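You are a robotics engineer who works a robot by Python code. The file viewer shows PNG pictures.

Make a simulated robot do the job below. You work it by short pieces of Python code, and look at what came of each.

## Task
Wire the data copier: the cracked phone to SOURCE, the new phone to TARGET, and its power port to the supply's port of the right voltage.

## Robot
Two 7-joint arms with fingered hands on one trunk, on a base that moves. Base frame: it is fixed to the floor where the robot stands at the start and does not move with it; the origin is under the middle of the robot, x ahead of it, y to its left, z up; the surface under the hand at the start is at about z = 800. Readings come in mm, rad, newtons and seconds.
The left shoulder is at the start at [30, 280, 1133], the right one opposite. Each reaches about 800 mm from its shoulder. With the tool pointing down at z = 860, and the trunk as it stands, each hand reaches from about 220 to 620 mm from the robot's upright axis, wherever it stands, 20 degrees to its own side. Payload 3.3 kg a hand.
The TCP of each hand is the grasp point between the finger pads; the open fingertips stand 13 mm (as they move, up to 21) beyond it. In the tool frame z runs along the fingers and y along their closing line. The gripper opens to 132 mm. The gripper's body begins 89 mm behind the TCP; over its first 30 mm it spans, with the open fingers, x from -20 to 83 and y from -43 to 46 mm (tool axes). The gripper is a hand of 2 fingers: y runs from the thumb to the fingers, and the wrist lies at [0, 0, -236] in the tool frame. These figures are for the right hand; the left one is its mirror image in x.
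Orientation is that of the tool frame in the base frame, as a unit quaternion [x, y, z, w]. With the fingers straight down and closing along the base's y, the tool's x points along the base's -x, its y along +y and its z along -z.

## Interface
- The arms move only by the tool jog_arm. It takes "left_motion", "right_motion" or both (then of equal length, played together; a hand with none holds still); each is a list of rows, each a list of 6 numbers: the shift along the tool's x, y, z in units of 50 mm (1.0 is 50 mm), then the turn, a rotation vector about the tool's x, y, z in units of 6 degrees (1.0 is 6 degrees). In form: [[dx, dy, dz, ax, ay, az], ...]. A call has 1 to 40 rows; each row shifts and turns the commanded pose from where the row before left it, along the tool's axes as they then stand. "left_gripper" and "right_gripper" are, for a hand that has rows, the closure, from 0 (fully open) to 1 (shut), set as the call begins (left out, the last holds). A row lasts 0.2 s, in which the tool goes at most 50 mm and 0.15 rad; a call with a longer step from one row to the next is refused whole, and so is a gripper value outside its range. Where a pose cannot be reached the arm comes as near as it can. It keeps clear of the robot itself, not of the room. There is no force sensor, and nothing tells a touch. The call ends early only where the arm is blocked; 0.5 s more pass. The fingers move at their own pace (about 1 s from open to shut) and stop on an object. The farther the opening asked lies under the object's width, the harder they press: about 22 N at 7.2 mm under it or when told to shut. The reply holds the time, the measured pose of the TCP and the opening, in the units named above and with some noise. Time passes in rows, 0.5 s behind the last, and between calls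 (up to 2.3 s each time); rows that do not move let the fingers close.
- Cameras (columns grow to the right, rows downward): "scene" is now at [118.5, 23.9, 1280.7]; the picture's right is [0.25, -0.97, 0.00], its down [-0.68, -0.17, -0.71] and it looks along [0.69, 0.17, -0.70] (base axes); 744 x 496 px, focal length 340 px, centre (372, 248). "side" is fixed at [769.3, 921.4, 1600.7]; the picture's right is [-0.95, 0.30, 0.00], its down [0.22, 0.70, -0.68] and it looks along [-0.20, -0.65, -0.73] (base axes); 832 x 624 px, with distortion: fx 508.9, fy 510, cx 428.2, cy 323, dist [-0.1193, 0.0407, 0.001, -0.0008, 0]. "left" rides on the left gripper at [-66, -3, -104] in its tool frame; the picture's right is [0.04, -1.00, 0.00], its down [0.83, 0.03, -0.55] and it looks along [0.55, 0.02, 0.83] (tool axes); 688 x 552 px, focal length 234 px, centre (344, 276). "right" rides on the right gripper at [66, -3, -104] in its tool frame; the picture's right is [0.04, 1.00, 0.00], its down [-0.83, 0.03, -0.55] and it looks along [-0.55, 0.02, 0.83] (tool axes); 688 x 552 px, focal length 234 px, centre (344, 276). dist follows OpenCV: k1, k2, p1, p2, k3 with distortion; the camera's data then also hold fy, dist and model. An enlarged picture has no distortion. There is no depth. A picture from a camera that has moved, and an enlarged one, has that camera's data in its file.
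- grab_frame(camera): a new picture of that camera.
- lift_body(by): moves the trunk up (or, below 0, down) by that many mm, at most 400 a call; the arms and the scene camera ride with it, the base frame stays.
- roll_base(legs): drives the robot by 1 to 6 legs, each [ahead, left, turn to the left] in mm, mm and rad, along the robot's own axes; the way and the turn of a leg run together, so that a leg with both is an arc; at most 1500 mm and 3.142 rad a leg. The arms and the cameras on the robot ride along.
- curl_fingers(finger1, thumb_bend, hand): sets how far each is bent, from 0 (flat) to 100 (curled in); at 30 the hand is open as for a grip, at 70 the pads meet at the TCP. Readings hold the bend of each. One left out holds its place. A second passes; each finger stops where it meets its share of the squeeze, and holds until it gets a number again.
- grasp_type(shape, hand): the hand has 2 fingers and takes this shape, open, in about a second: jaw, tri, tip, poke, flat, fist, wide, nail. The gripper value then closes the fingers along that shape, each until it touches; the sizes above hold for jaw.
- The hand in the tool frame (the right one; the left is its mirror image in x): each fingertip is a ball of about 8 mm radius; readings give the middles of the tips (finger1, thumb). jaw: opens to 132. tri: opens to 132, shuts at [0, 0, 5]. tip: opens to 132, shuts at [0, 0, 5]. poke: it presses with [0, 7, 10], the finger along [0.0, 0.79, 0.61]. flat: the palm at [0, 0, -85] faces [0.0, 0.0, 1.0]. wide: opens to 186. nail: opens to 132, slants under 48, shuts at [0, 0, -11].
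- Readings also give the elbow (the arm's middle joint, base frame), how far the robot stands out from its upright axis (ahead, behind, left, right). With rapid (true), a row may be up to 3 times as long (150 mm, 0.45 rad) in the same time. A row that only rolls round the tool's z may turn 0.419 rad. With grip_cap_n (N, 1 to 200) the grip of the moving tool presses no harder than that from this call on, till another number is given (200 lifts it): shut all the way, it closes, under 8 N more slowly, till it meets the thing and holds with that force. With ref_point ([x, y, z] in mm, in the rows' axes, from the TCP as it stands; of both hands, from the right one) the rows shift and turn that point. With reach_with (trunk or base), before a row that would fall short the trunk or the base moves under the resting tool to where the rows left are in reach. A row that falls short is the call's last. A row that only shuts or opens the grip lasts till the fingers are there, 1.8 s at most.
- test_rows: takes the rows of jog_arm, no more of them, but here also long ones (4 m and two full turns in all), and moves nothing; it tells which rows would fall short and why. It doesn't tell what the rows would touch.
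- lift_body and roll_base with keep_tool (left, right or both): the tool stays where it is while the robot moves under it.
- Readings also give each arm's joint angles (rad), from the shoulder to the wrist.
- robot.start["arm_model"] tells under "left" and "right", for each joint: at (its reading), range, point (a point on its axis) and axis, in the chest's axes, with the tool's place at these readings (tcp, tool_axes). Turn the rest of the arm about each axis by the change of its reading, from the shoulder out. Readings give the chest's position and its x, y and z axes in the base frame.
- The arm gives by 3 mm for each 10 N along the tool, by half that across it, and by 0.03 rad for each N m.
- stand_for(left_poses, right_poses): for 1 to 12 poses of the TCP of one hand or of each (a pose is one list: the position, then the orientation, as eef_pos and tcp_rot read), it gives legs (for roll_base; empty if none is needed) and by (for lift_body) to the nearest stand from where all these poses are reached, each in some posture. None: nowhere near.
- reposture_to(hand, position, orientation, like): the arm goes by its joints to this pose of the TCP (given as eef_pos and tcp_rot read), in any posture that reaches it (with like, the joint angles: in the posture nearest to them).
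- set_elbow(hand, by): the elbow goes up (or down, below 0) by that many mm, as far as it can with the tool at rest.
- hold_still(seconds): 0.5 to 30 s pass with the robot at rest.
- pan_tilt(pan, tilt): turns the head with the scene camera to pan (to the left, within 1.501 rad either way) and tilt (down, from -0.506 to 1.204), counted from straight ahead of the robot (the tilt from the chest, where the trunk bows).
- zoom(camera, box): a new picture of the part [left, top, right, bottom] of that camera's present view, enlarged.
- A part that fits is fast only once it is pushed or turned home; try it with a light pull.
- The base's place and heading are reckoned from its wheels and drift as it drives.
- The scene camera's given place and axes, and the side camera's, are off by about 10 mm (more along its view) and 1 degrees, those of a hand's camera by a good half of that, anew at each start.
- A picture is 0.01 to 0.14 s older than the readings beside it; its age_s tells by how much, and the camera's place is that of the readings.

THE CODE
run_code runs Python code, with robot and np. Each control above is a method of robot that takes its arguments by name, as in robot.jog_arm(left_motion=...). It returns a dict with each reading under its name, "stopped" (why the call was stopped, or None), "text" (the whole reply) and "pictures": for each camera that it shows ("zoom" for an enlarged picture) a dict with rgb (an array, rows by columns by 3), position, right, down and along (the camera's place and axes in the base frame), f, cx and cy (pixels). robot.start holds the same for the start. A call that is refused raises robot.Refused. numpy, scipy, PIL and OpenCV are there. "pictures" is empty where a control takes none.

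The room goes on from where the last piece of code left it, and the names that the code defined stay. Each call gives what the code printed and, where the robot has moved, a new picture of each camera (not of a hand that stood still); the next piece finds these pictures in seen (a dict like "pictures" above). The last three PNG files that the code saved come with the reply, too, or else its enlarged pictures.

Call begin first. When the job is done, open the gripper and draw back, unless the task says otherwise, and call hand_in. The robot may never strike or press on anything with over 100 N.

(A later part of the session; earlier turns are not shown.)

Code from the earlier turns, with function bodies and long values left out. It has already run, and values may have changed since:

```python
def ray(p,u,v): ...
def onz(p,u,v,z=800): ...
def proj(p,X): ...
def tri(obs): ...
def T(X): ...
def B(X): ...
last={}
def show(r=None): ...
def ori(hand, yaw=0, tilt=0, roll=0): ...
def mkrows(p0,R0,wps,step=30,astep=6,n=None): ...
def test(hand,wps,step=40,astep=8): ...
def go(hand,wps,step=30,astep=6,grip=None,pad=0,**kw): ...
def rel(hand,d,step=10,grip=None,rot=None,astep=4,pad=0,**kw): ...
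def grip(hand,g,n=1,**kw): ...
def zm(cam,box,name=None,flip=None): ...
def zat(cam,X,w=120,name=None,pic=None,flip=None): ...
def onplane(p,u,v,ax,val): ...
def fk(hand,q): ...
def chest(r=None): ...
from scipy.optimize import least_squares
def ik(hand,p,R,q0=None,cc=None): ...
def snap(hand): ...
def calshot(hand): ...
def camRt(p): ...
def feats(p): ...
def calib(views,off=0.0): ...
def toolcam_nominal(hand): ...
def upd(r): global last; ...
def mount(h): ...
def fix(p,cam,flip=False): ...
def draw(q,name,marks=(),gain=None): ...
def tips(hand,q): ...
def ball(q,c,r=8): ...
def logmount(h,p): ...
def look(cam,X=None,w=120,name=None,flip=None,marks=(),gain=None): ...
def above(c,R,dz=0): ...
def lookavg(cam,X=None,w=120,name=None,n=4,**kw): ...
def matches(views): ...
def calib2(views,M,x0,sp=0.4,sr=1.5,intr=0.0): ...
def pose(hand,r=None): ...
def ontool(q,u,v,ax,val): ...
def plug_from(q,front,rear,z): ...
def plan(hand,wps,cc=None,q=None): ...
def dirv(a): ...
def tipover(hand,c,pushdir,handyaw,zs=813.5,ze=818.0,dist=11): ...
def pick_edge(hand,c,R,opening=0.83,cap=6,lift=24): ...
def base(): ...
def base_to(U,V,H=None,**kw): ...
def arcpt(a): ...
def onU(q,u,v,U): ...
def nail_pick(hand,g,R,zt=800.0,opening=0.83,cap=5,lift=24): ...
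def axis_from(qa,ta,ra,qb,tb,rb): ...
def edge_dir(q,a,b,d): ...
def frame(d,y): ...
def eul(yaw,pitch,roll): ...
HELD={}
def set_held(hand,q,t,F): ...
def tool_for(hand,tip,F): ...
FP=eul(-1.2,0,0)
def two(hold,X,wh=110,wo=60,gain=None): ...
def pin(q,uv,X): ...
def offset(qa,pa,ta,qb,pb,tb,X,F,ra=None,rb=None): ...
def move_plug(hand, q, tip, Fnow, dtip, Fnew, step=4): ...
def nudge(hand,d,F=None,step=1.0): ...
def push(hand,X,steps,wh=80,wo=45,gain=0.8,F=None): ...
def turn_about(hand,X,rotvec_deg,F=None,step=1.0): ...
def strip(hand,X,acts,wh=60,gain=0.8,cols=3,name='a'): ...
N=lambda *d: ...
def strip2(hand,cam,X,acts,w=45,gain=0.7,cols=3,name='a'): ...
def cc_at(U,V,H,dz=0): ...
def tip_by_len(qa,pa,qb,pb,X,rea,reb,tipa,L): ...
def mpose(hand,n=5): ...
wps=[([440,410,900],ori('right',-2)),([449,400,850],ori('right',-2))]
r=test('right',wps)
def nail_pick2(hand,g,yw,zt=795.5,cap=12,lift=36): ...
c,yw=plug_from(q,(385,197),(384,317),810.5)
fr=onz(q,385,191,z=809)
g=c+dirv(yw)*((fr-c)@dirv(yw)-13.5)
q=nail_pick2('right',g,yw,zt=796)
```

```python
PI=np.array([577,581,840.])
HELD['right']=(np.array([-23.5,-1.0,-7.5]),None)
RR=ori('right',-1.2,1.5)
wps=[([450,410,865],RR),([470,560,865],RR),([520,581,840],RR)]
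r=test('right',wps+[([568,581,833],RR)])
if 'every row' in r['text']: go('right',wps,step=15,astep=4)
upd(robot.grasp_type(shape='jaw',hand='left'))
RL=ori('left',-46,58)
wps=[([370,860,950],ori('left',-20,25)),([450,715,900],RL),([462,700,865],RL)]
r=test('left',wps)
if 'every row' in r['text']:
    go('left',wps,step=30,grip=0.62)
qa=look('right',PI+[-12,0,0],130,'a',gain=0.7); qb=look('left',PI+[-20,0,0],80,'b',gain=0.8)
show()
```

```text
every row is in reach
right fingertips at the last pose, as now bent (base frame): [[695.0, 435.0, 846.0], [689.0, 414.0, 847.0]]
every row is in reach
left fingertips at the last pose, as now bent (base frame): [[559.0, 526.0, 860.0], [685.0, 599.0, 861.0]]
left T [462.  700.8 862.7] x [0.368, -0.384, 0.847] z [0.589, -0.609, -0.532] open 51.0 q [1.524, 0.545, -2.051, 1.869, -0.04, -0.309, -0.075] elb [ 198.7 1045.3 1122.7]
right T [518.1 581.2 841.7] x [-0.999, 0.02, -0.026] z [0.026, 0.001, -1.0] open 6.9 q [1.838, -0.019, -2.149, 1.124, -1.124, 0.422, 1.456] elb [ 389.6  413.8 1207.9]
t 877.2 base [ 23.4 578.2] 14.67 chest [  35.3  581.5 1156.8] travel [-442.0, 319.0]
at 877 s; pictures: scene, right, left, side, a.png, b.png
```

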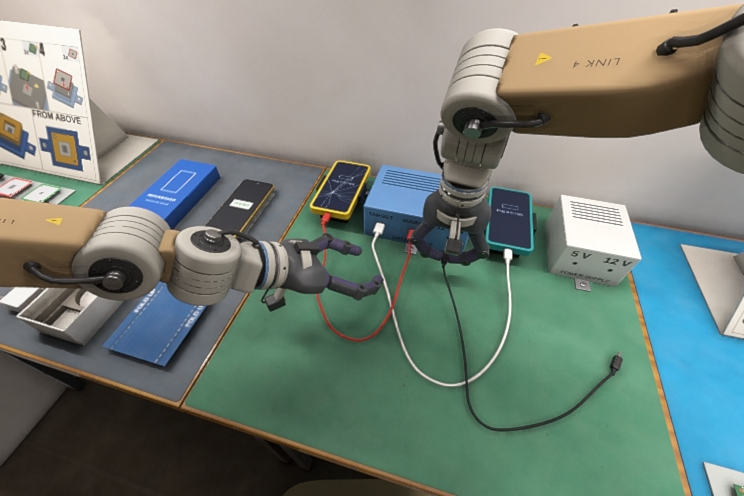

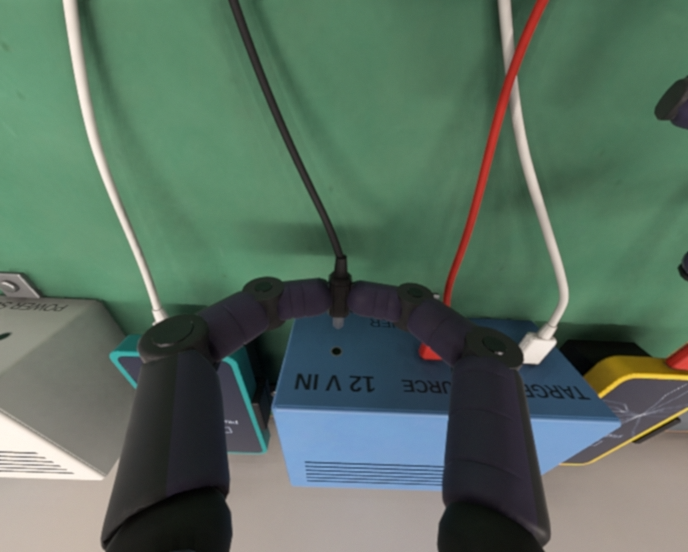

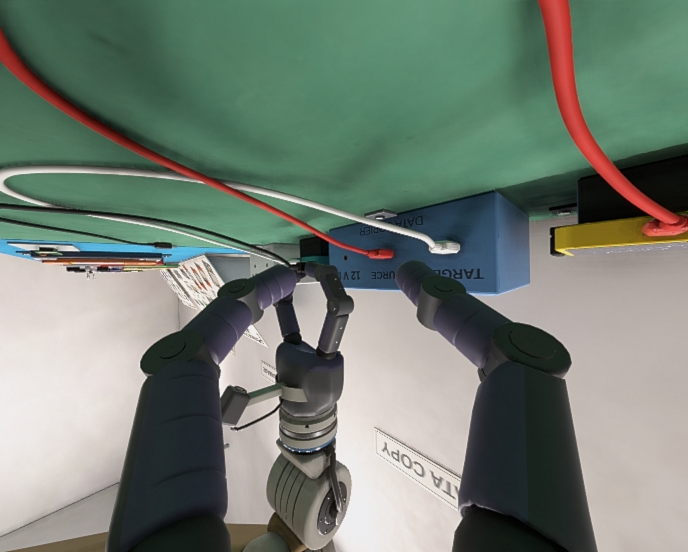

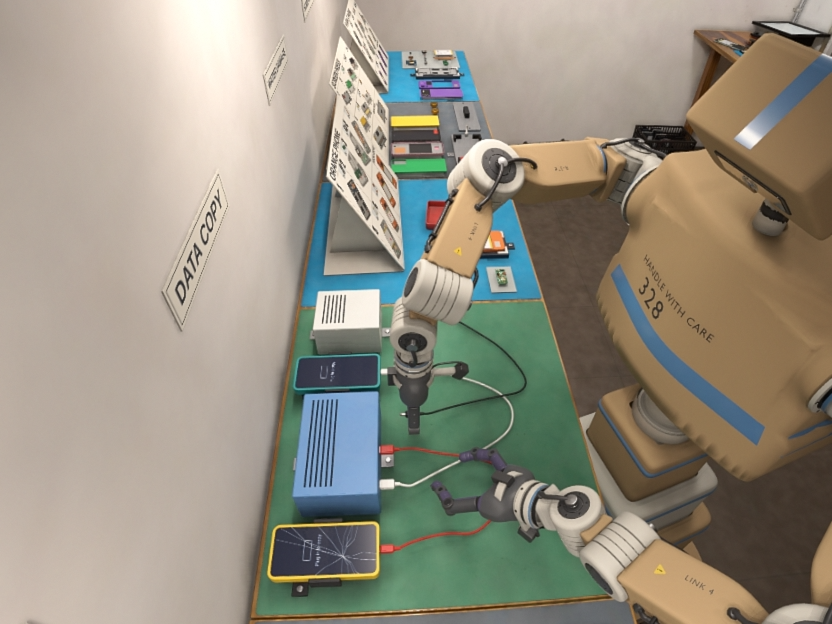

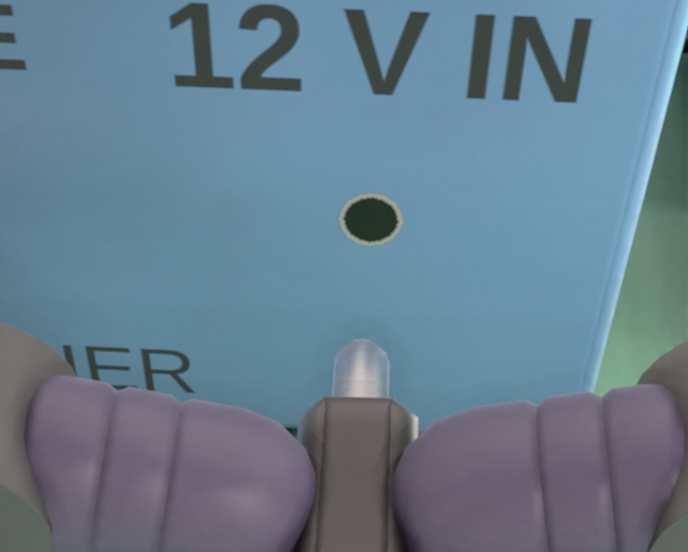

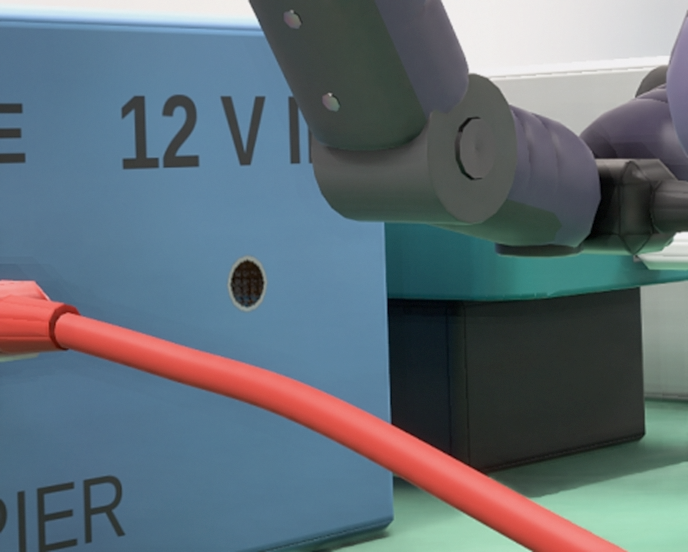

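```python
PI,e=tri([(qa,371,219),(qb,248,283)]); print(PI,e)
go('right',[([505,575,848],ori('right',28,1.5))],step=10,astep=4)
go('left',[([462,700,862],ori('left',-56,58))],step=10,astep=4)
X=pose('right')[0]+[0,0,9]
qa=look('right',X,150,'a',gain=0.7); qb=look('left',X,75,'b',gain=0.7)
```

```text
[577.3 577.8 838.6] [0.1 0.1]
at 880 s; pictures: scene, right, left, side, a.png, b.png
```

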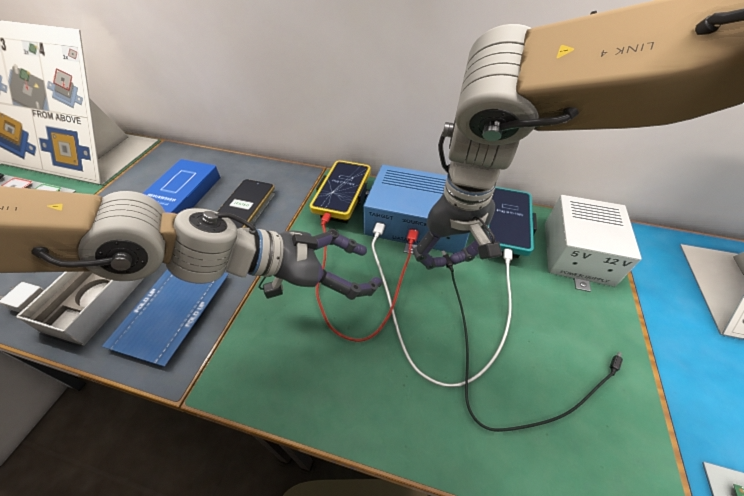

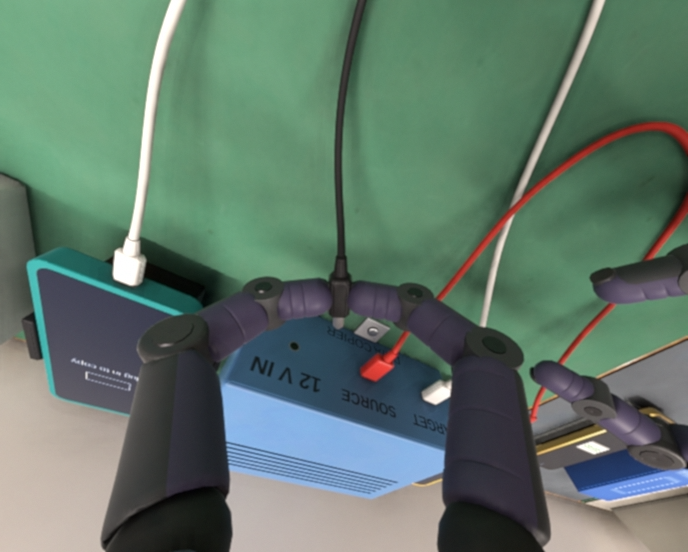

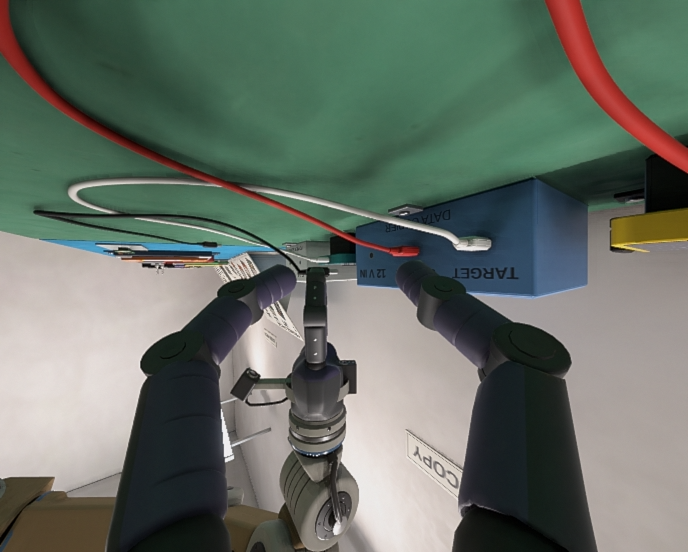

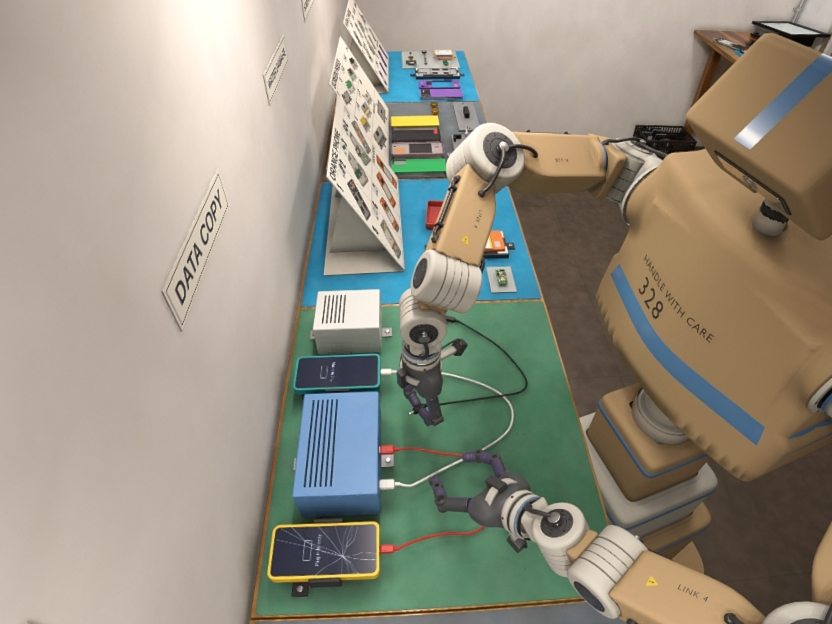

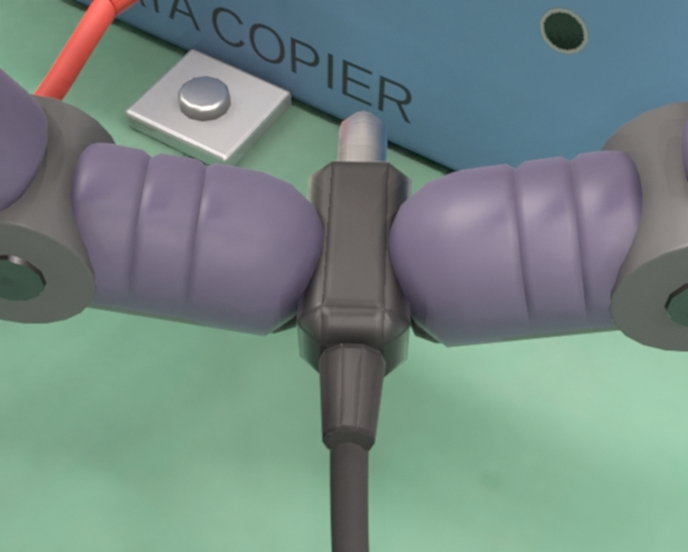

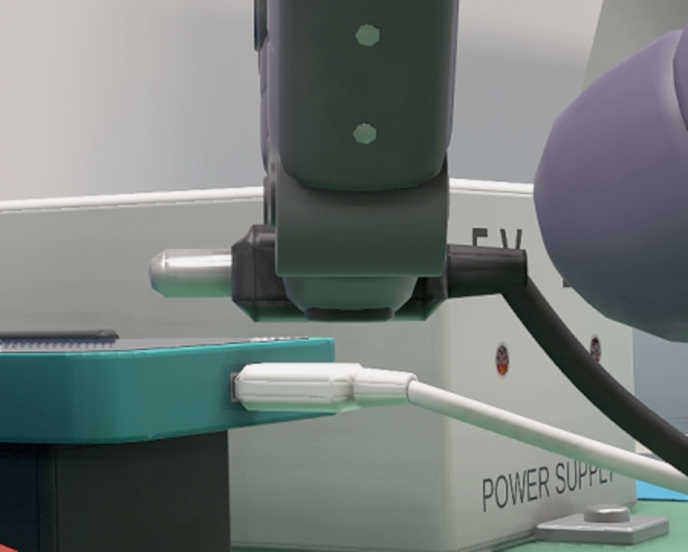

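```python
tt,e1=tri([(qa,362,111),(qb,151,261)]); rt,e2=tri([(qa,349,429),(qb,526,250)])
print(tt,rt,e1,e2)
o,d=ray(qb,150,273); tcen=o+d*((tt-o)@d); o,d=ray(qb,527,269.5); rcen=o+d*((rt-o)@d)
ax=tcen-rcen; print('len',np.linalg.norm(ax),'yaw',np.degrees(np.arctan2(ax[1],ax[0])),'pitch',np.degrees(np.arcsin(ax[2]/np.linalg.norm(ax))), tt-tcen, rt-rcen)
LB=np.linalg.norm(tt-rt); print('LB',LB)
Rt=qa['toolR']; tl=Rt.T@(tcen-qa['toolp']); al=Rt.T@ax/np.linalg.norm(ax); print(tl,al)
HELD['right']=(tl,None)
def aim(hand,al,yaw=-1.2,pitch=1.0):
    f=lambda x:(ori(hand,x[0],x[1])@al-np.array([np.cos(np.radians(pitch))*np.cos(np.radians(yaw)),np.cos(np.radians(pitch))*np.sin(np.radians(yaw)),np.sin(np.radians(pitch))]))
    s=least_squares(f,[0,0]); print('hand yaw,tilt',s.x); return ori(hand,*s.x)
RR=aim('right',al)
tgt=PI-FP@[7,0,0]-RR@tl; print(tgt)
go('right',[(tgt+[-25,0,4],RR),(tgt,RR)],step=10,astep=4)
go('left',[([466,697,858],ori('left',-48,58))],step=10,astep=4)
grip('right',1.0,n=3,grip_cap_n=19)
qa,qb=two('right',PI+[-22,0,0],150,70,gain=0.7)
```

```text
[526.  585.  860.4] [488.5 564.9 860.6] [0.1 0.1] [0.4 0.4]
len 42.968497279575494 yaw 28.2087507136903 pitch 1.0527779529808092 [-0.1 -0.   1.5] [0.3 0.2 2.4]
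LB 42.505368552843834
[-22.4  -1.1  -9.4] [-1.  0.  0.]
hand yaw,tilt [-1.4  1.4]
[548.2 579.6 828.7]
tip by readings [572.08, 578.52, 839.36]
at 884 s; pictures: scene, right, left, side, a.png, b.png
```

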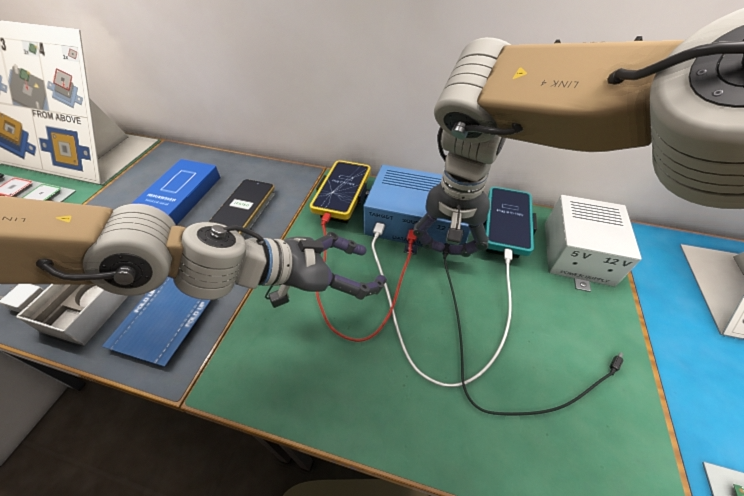

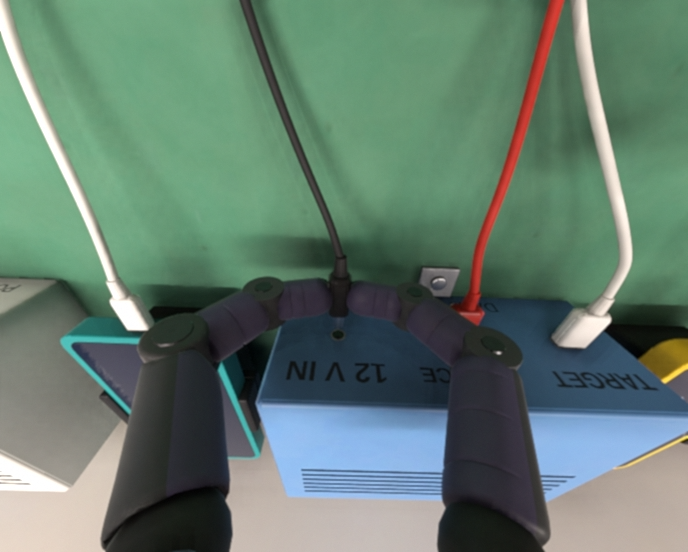

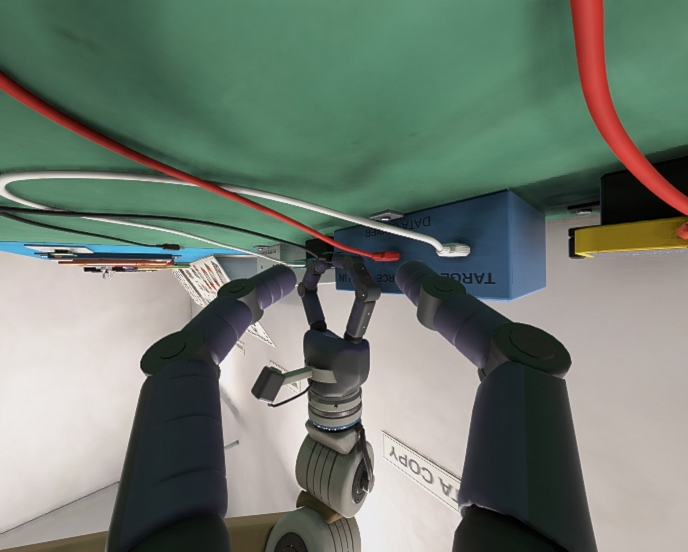

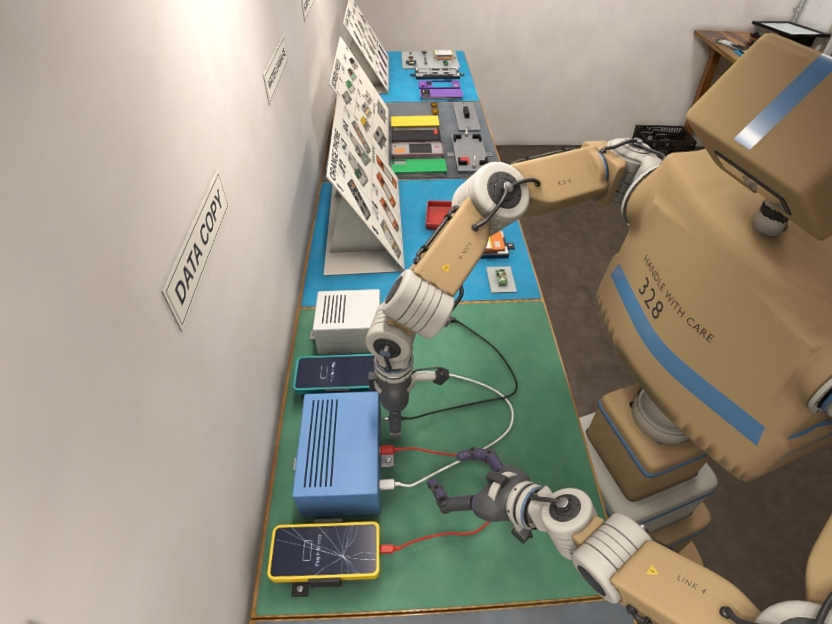

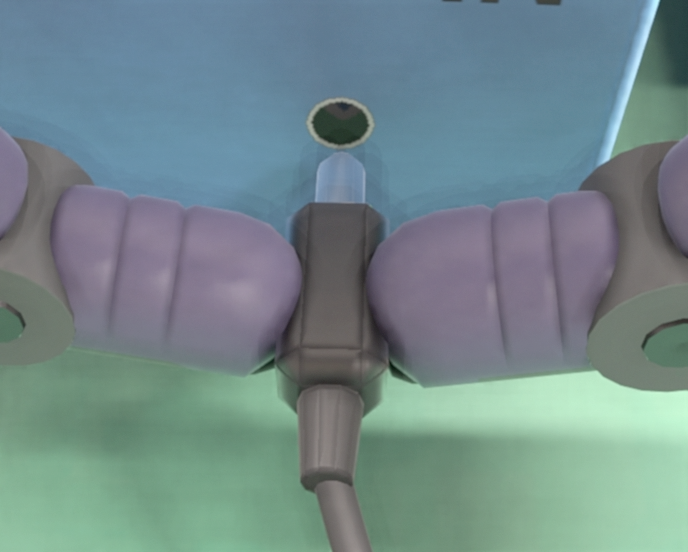

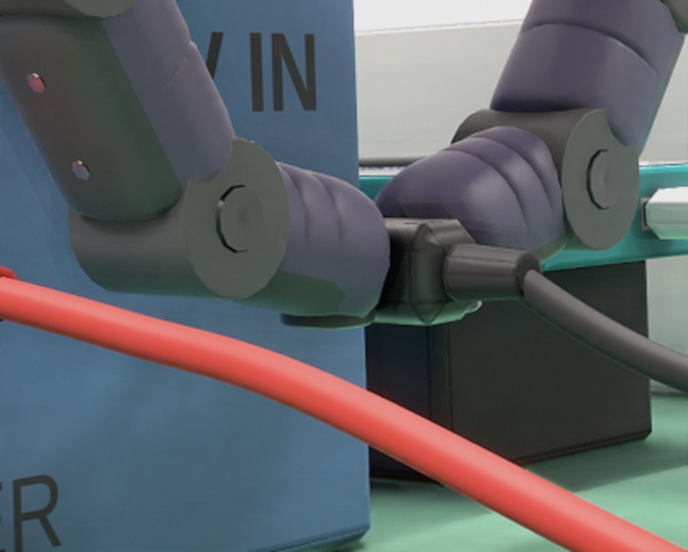

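```python
qa=look('right',PI+[-12,0,2],190,'a',gain=0.7)
```

```text
at 884 s; pictures: a.png
```

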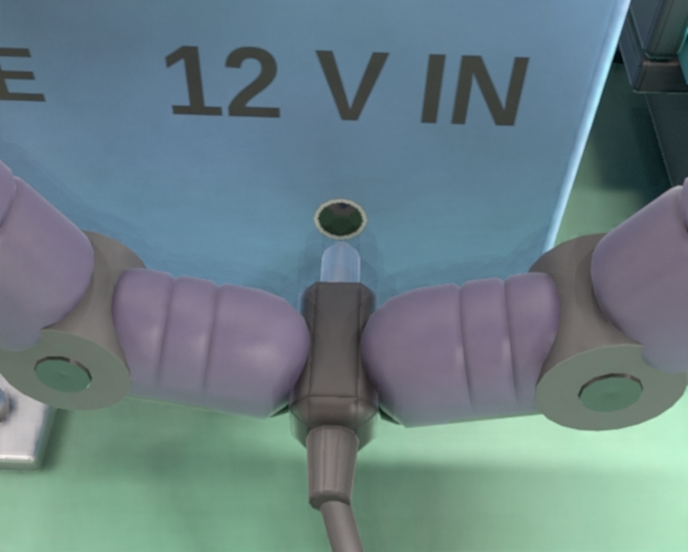

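```python
def on_face(a,uv,X):
    o,d=ray(a,*uv); n=FP[:,0]; return o+d*((X-o)@n)/(d@n)
a=pin(qa,(340.5,218.5),PI); NI=on_face(a,(421,123),PI); print('I corner',FP.T@(NI-PI))
pb=proj(pin(qb,(250,110),NI),PI); print(pb)
tip,dd,a,b=tip_by_len(qa,(340.5,218.5),qb,pb,PI,(329,494),(528,252),(341,241.5),LB)
```

```text
I corner [ -0.  -10.2  16.8]
[199.2 249.4]
rear [-47.88, 0.02, -0.1] res [0.2 0.2] tip [-5.37, -0.2, 0.38] yaw -1.5 pitch 0.7
at 884 s; pictures: none, as the robot has not moved
```

```python
a,b=push('right',PI,[[3.5,0.2,1.2],[2.2,0,0],[2.0,0,0]],wh=80,wo=60,gain=0.7)
```

```text
[3.5, 0.2, 1.2] [551.7 580.8 830.8] 6.0
[2.2, 0, 0] [554.8 580.3 830.7] 6.0
[2.0, 0, 0] [554.8 580.8 829. ] 6.0
at 887 s; pictures: scene, right, side, a.png
```

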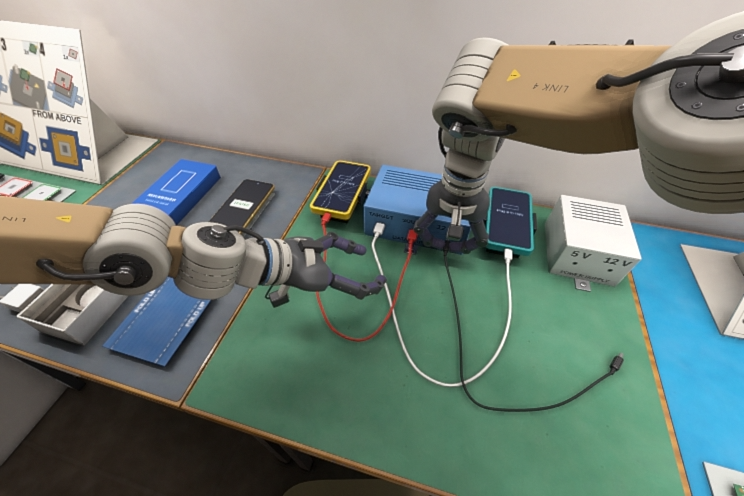

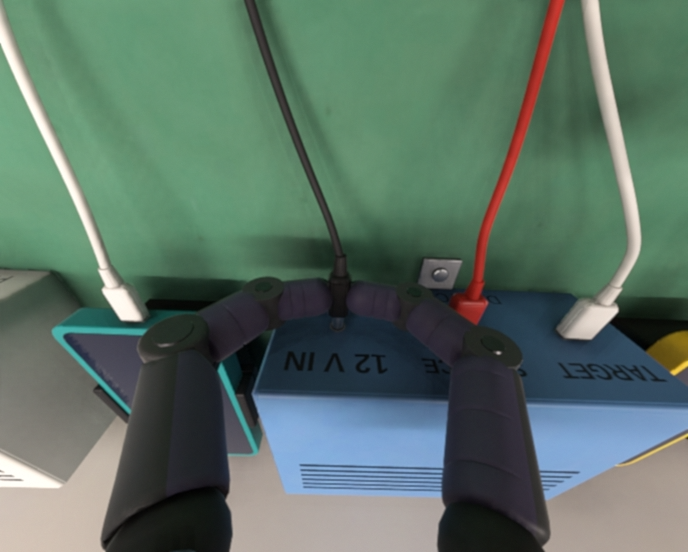

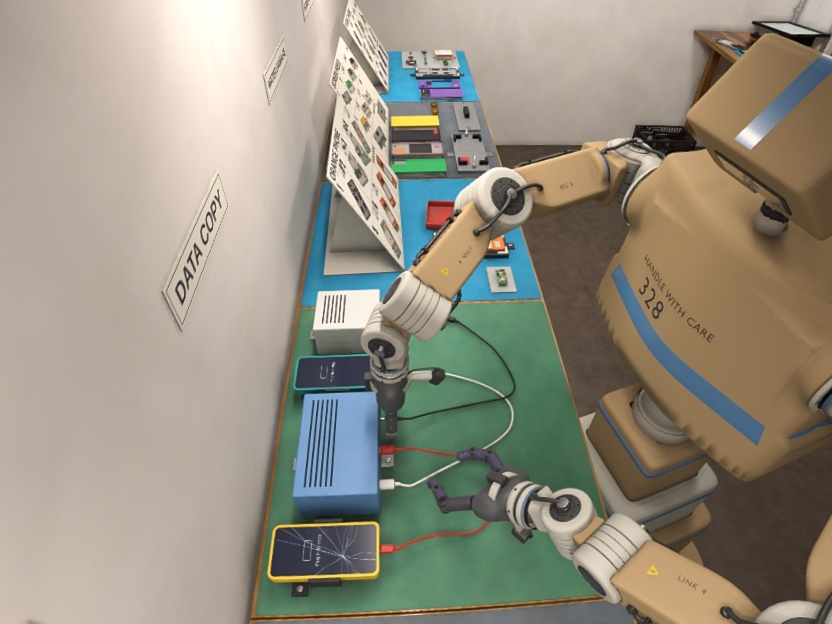

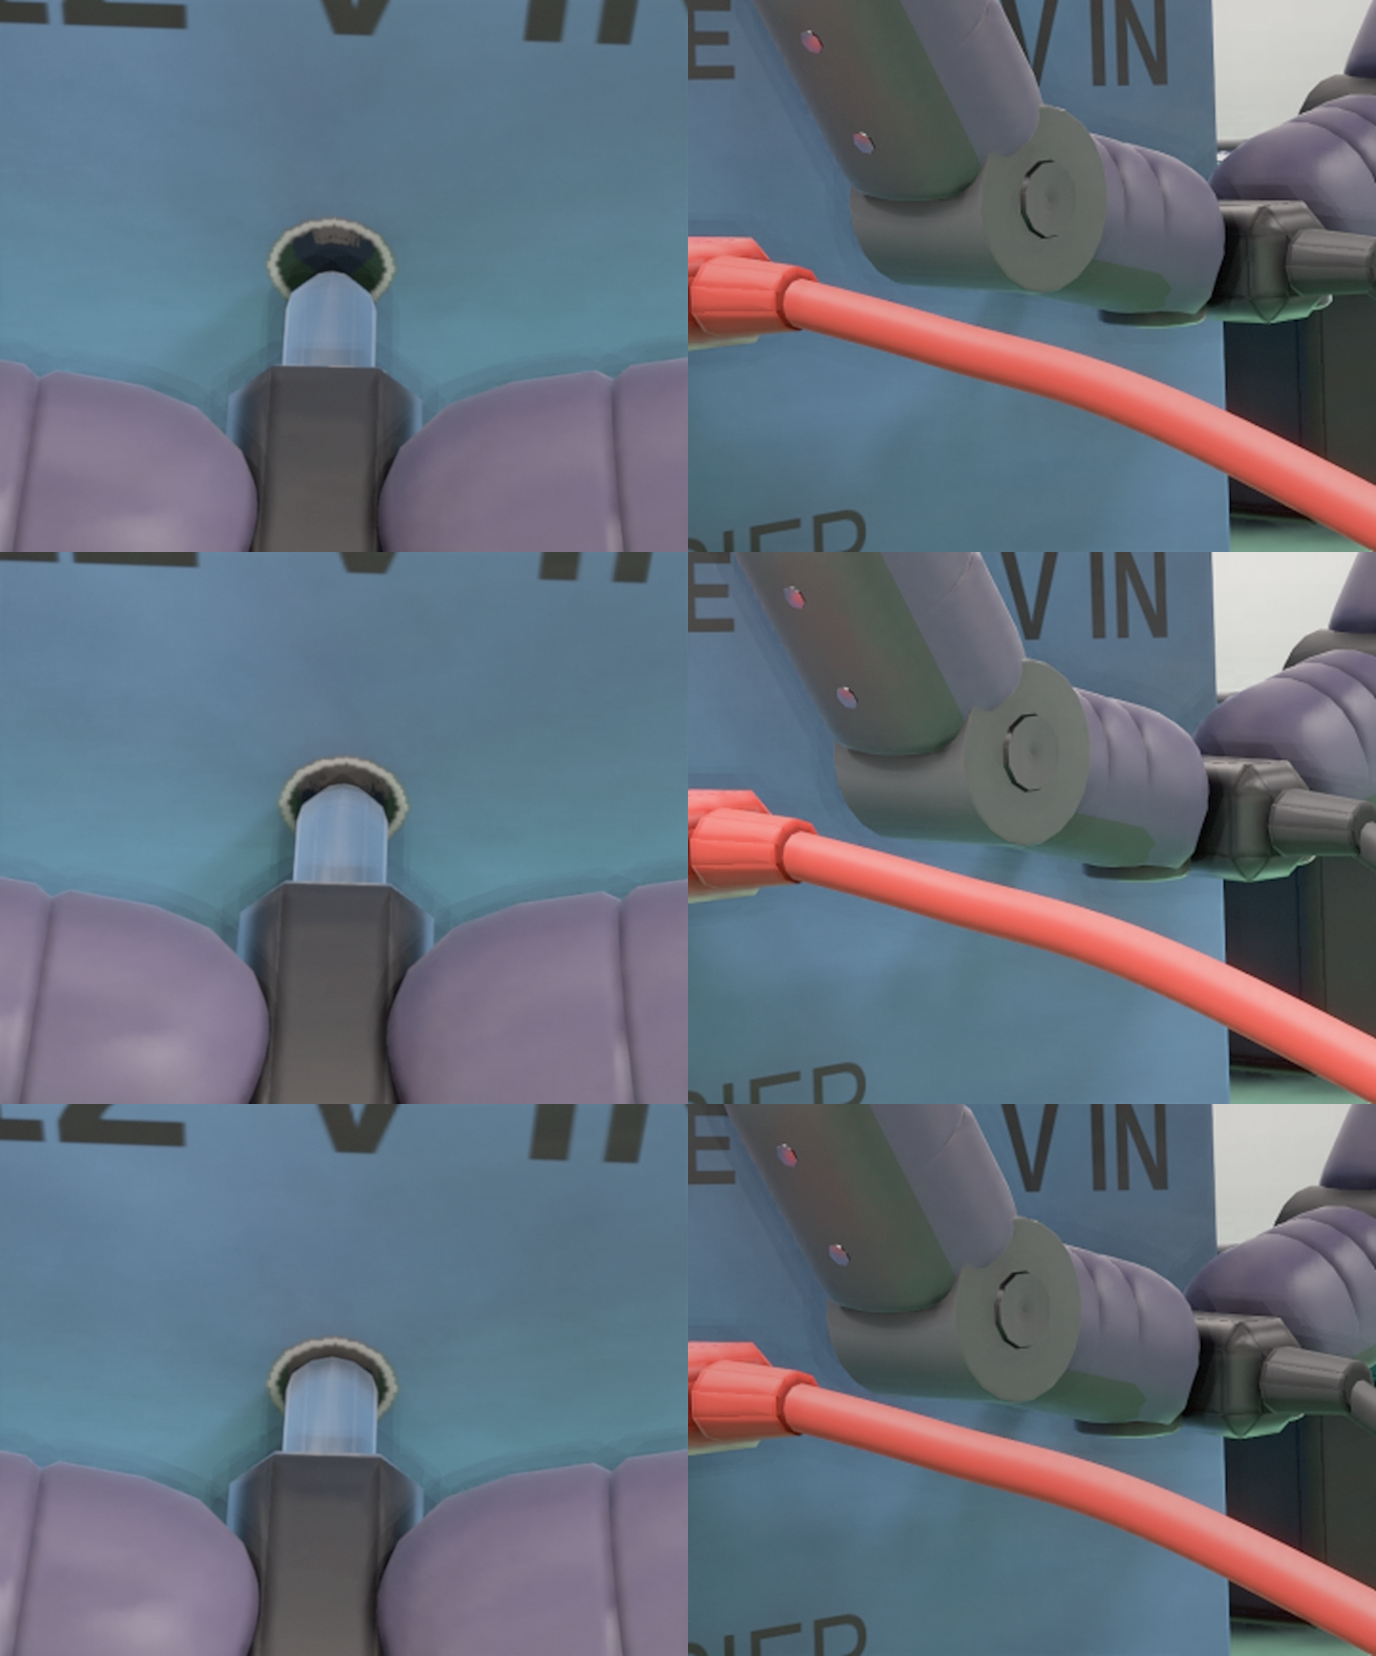

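```python
a,b=push('right',PI,[[2.2,0,0.5],[2.2,0,0],[2.2,0,0]],wh=80,wo=60,gain=0.7)
```

```text
[2.2, 0, 0.5] [556.4 579.2 829.5] 6.0
[2.2, 0, 0] [557.4 580.8 830.1] 5.9
[2.2, 0, 0] [558.8 580.5 830.3] 5.9
at 890 s; pictures: scene, right, side, a.png
```

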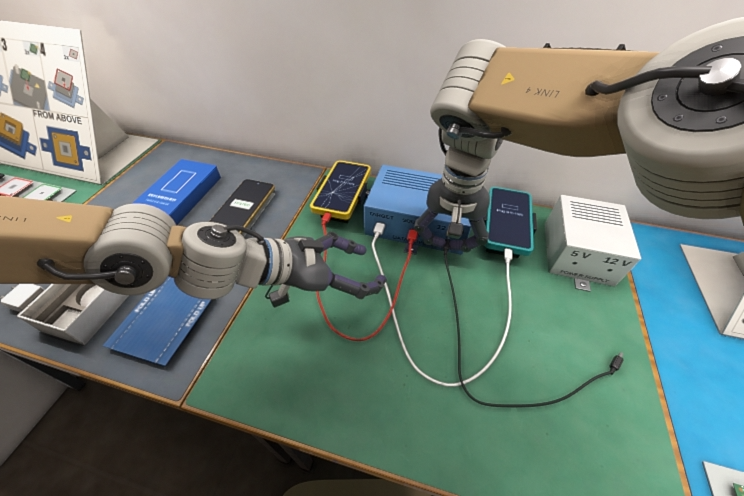

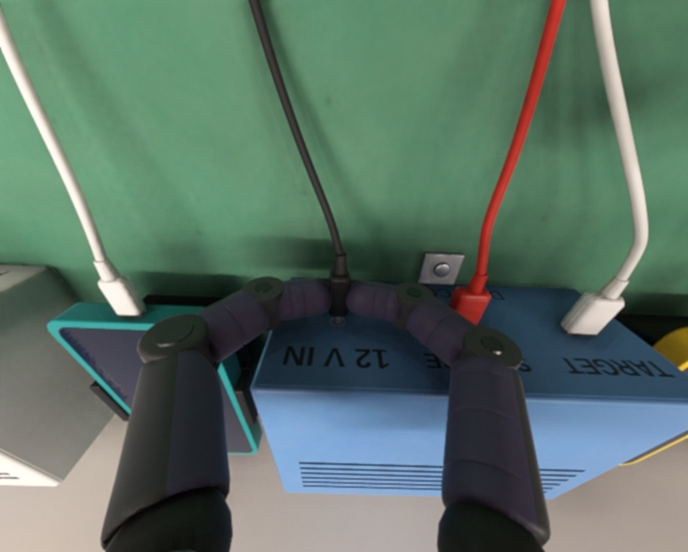

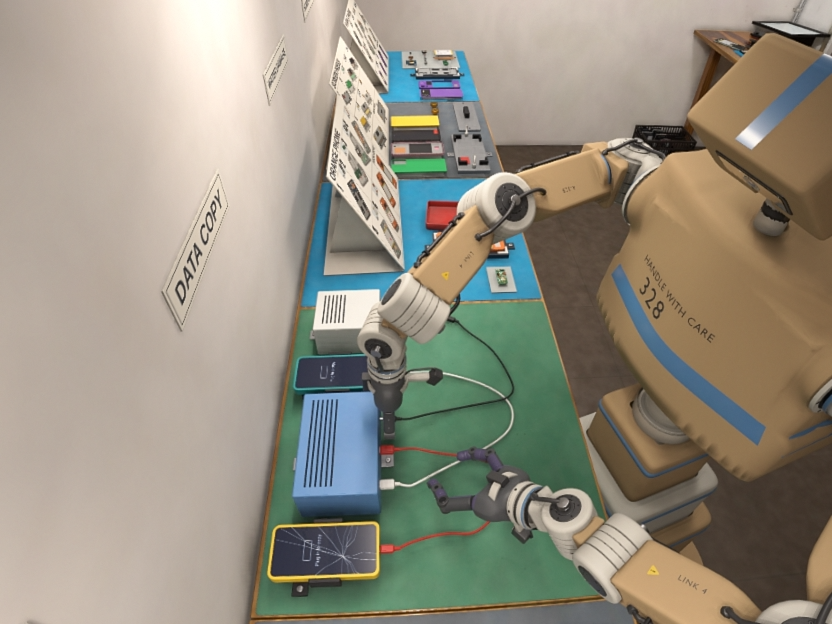

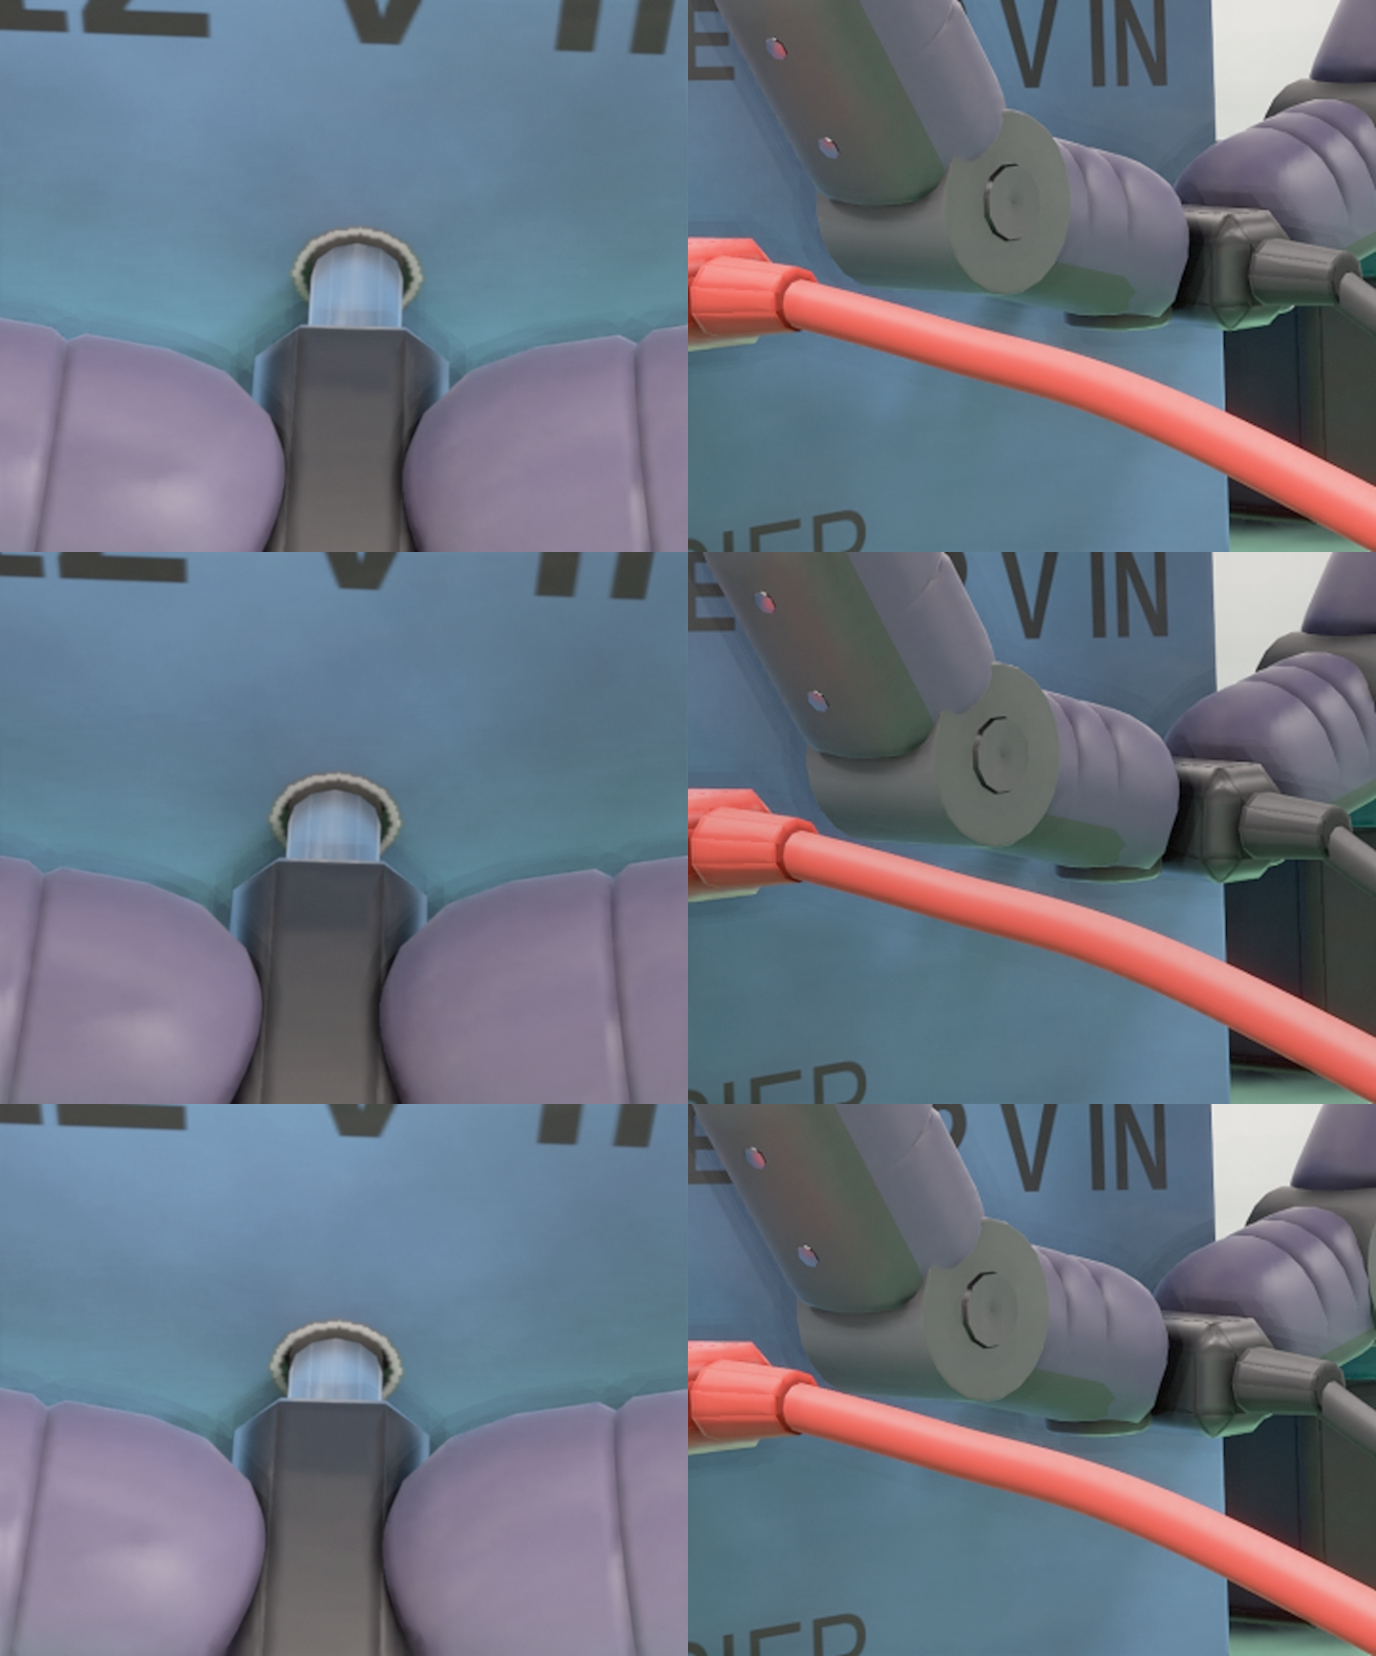

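```python
a,b=push('right',PI,[[2.2,0,0.2],[2.0,0,0],[1.8,0,0]],wh=80,wo=60,gain=0.7); show()
```

```text
[2.2, 0, 0.2] [563.  580.1 829.9] 5.4
[2.0, 0, 0] [564.3 579.9 831.3] 5.4
[1.8, 0, 0] [564.6 579.8 831.3] 5.4
left T [466.2 696.  859.2] x [0.35, -0.398, 0.848] z [0.565, -0.632, -0.53] open 50.8 q [1.508, 0.527, -2.035, 1.813, -0.047, -0.241, -0.098] elb [ 202.1 1041.2 1116.8]
right T [563.6 579.9 830.5] x [-0.999, 0.028, -0.018] z [0.018, 0.002, -1.0] open 5.4 q [1.73, -0.19, -2.375, 0.635, -1.091, 0.7, 1.248] elb [ 376.9  455.5 1172.6]
t 892.1 base [ 23.3 578.1] 14.61 chest [  33.6  581.1 1157.1] travel [-442.0, 319.0]
at 892 s; pictures: scene, right, side, a.png
```

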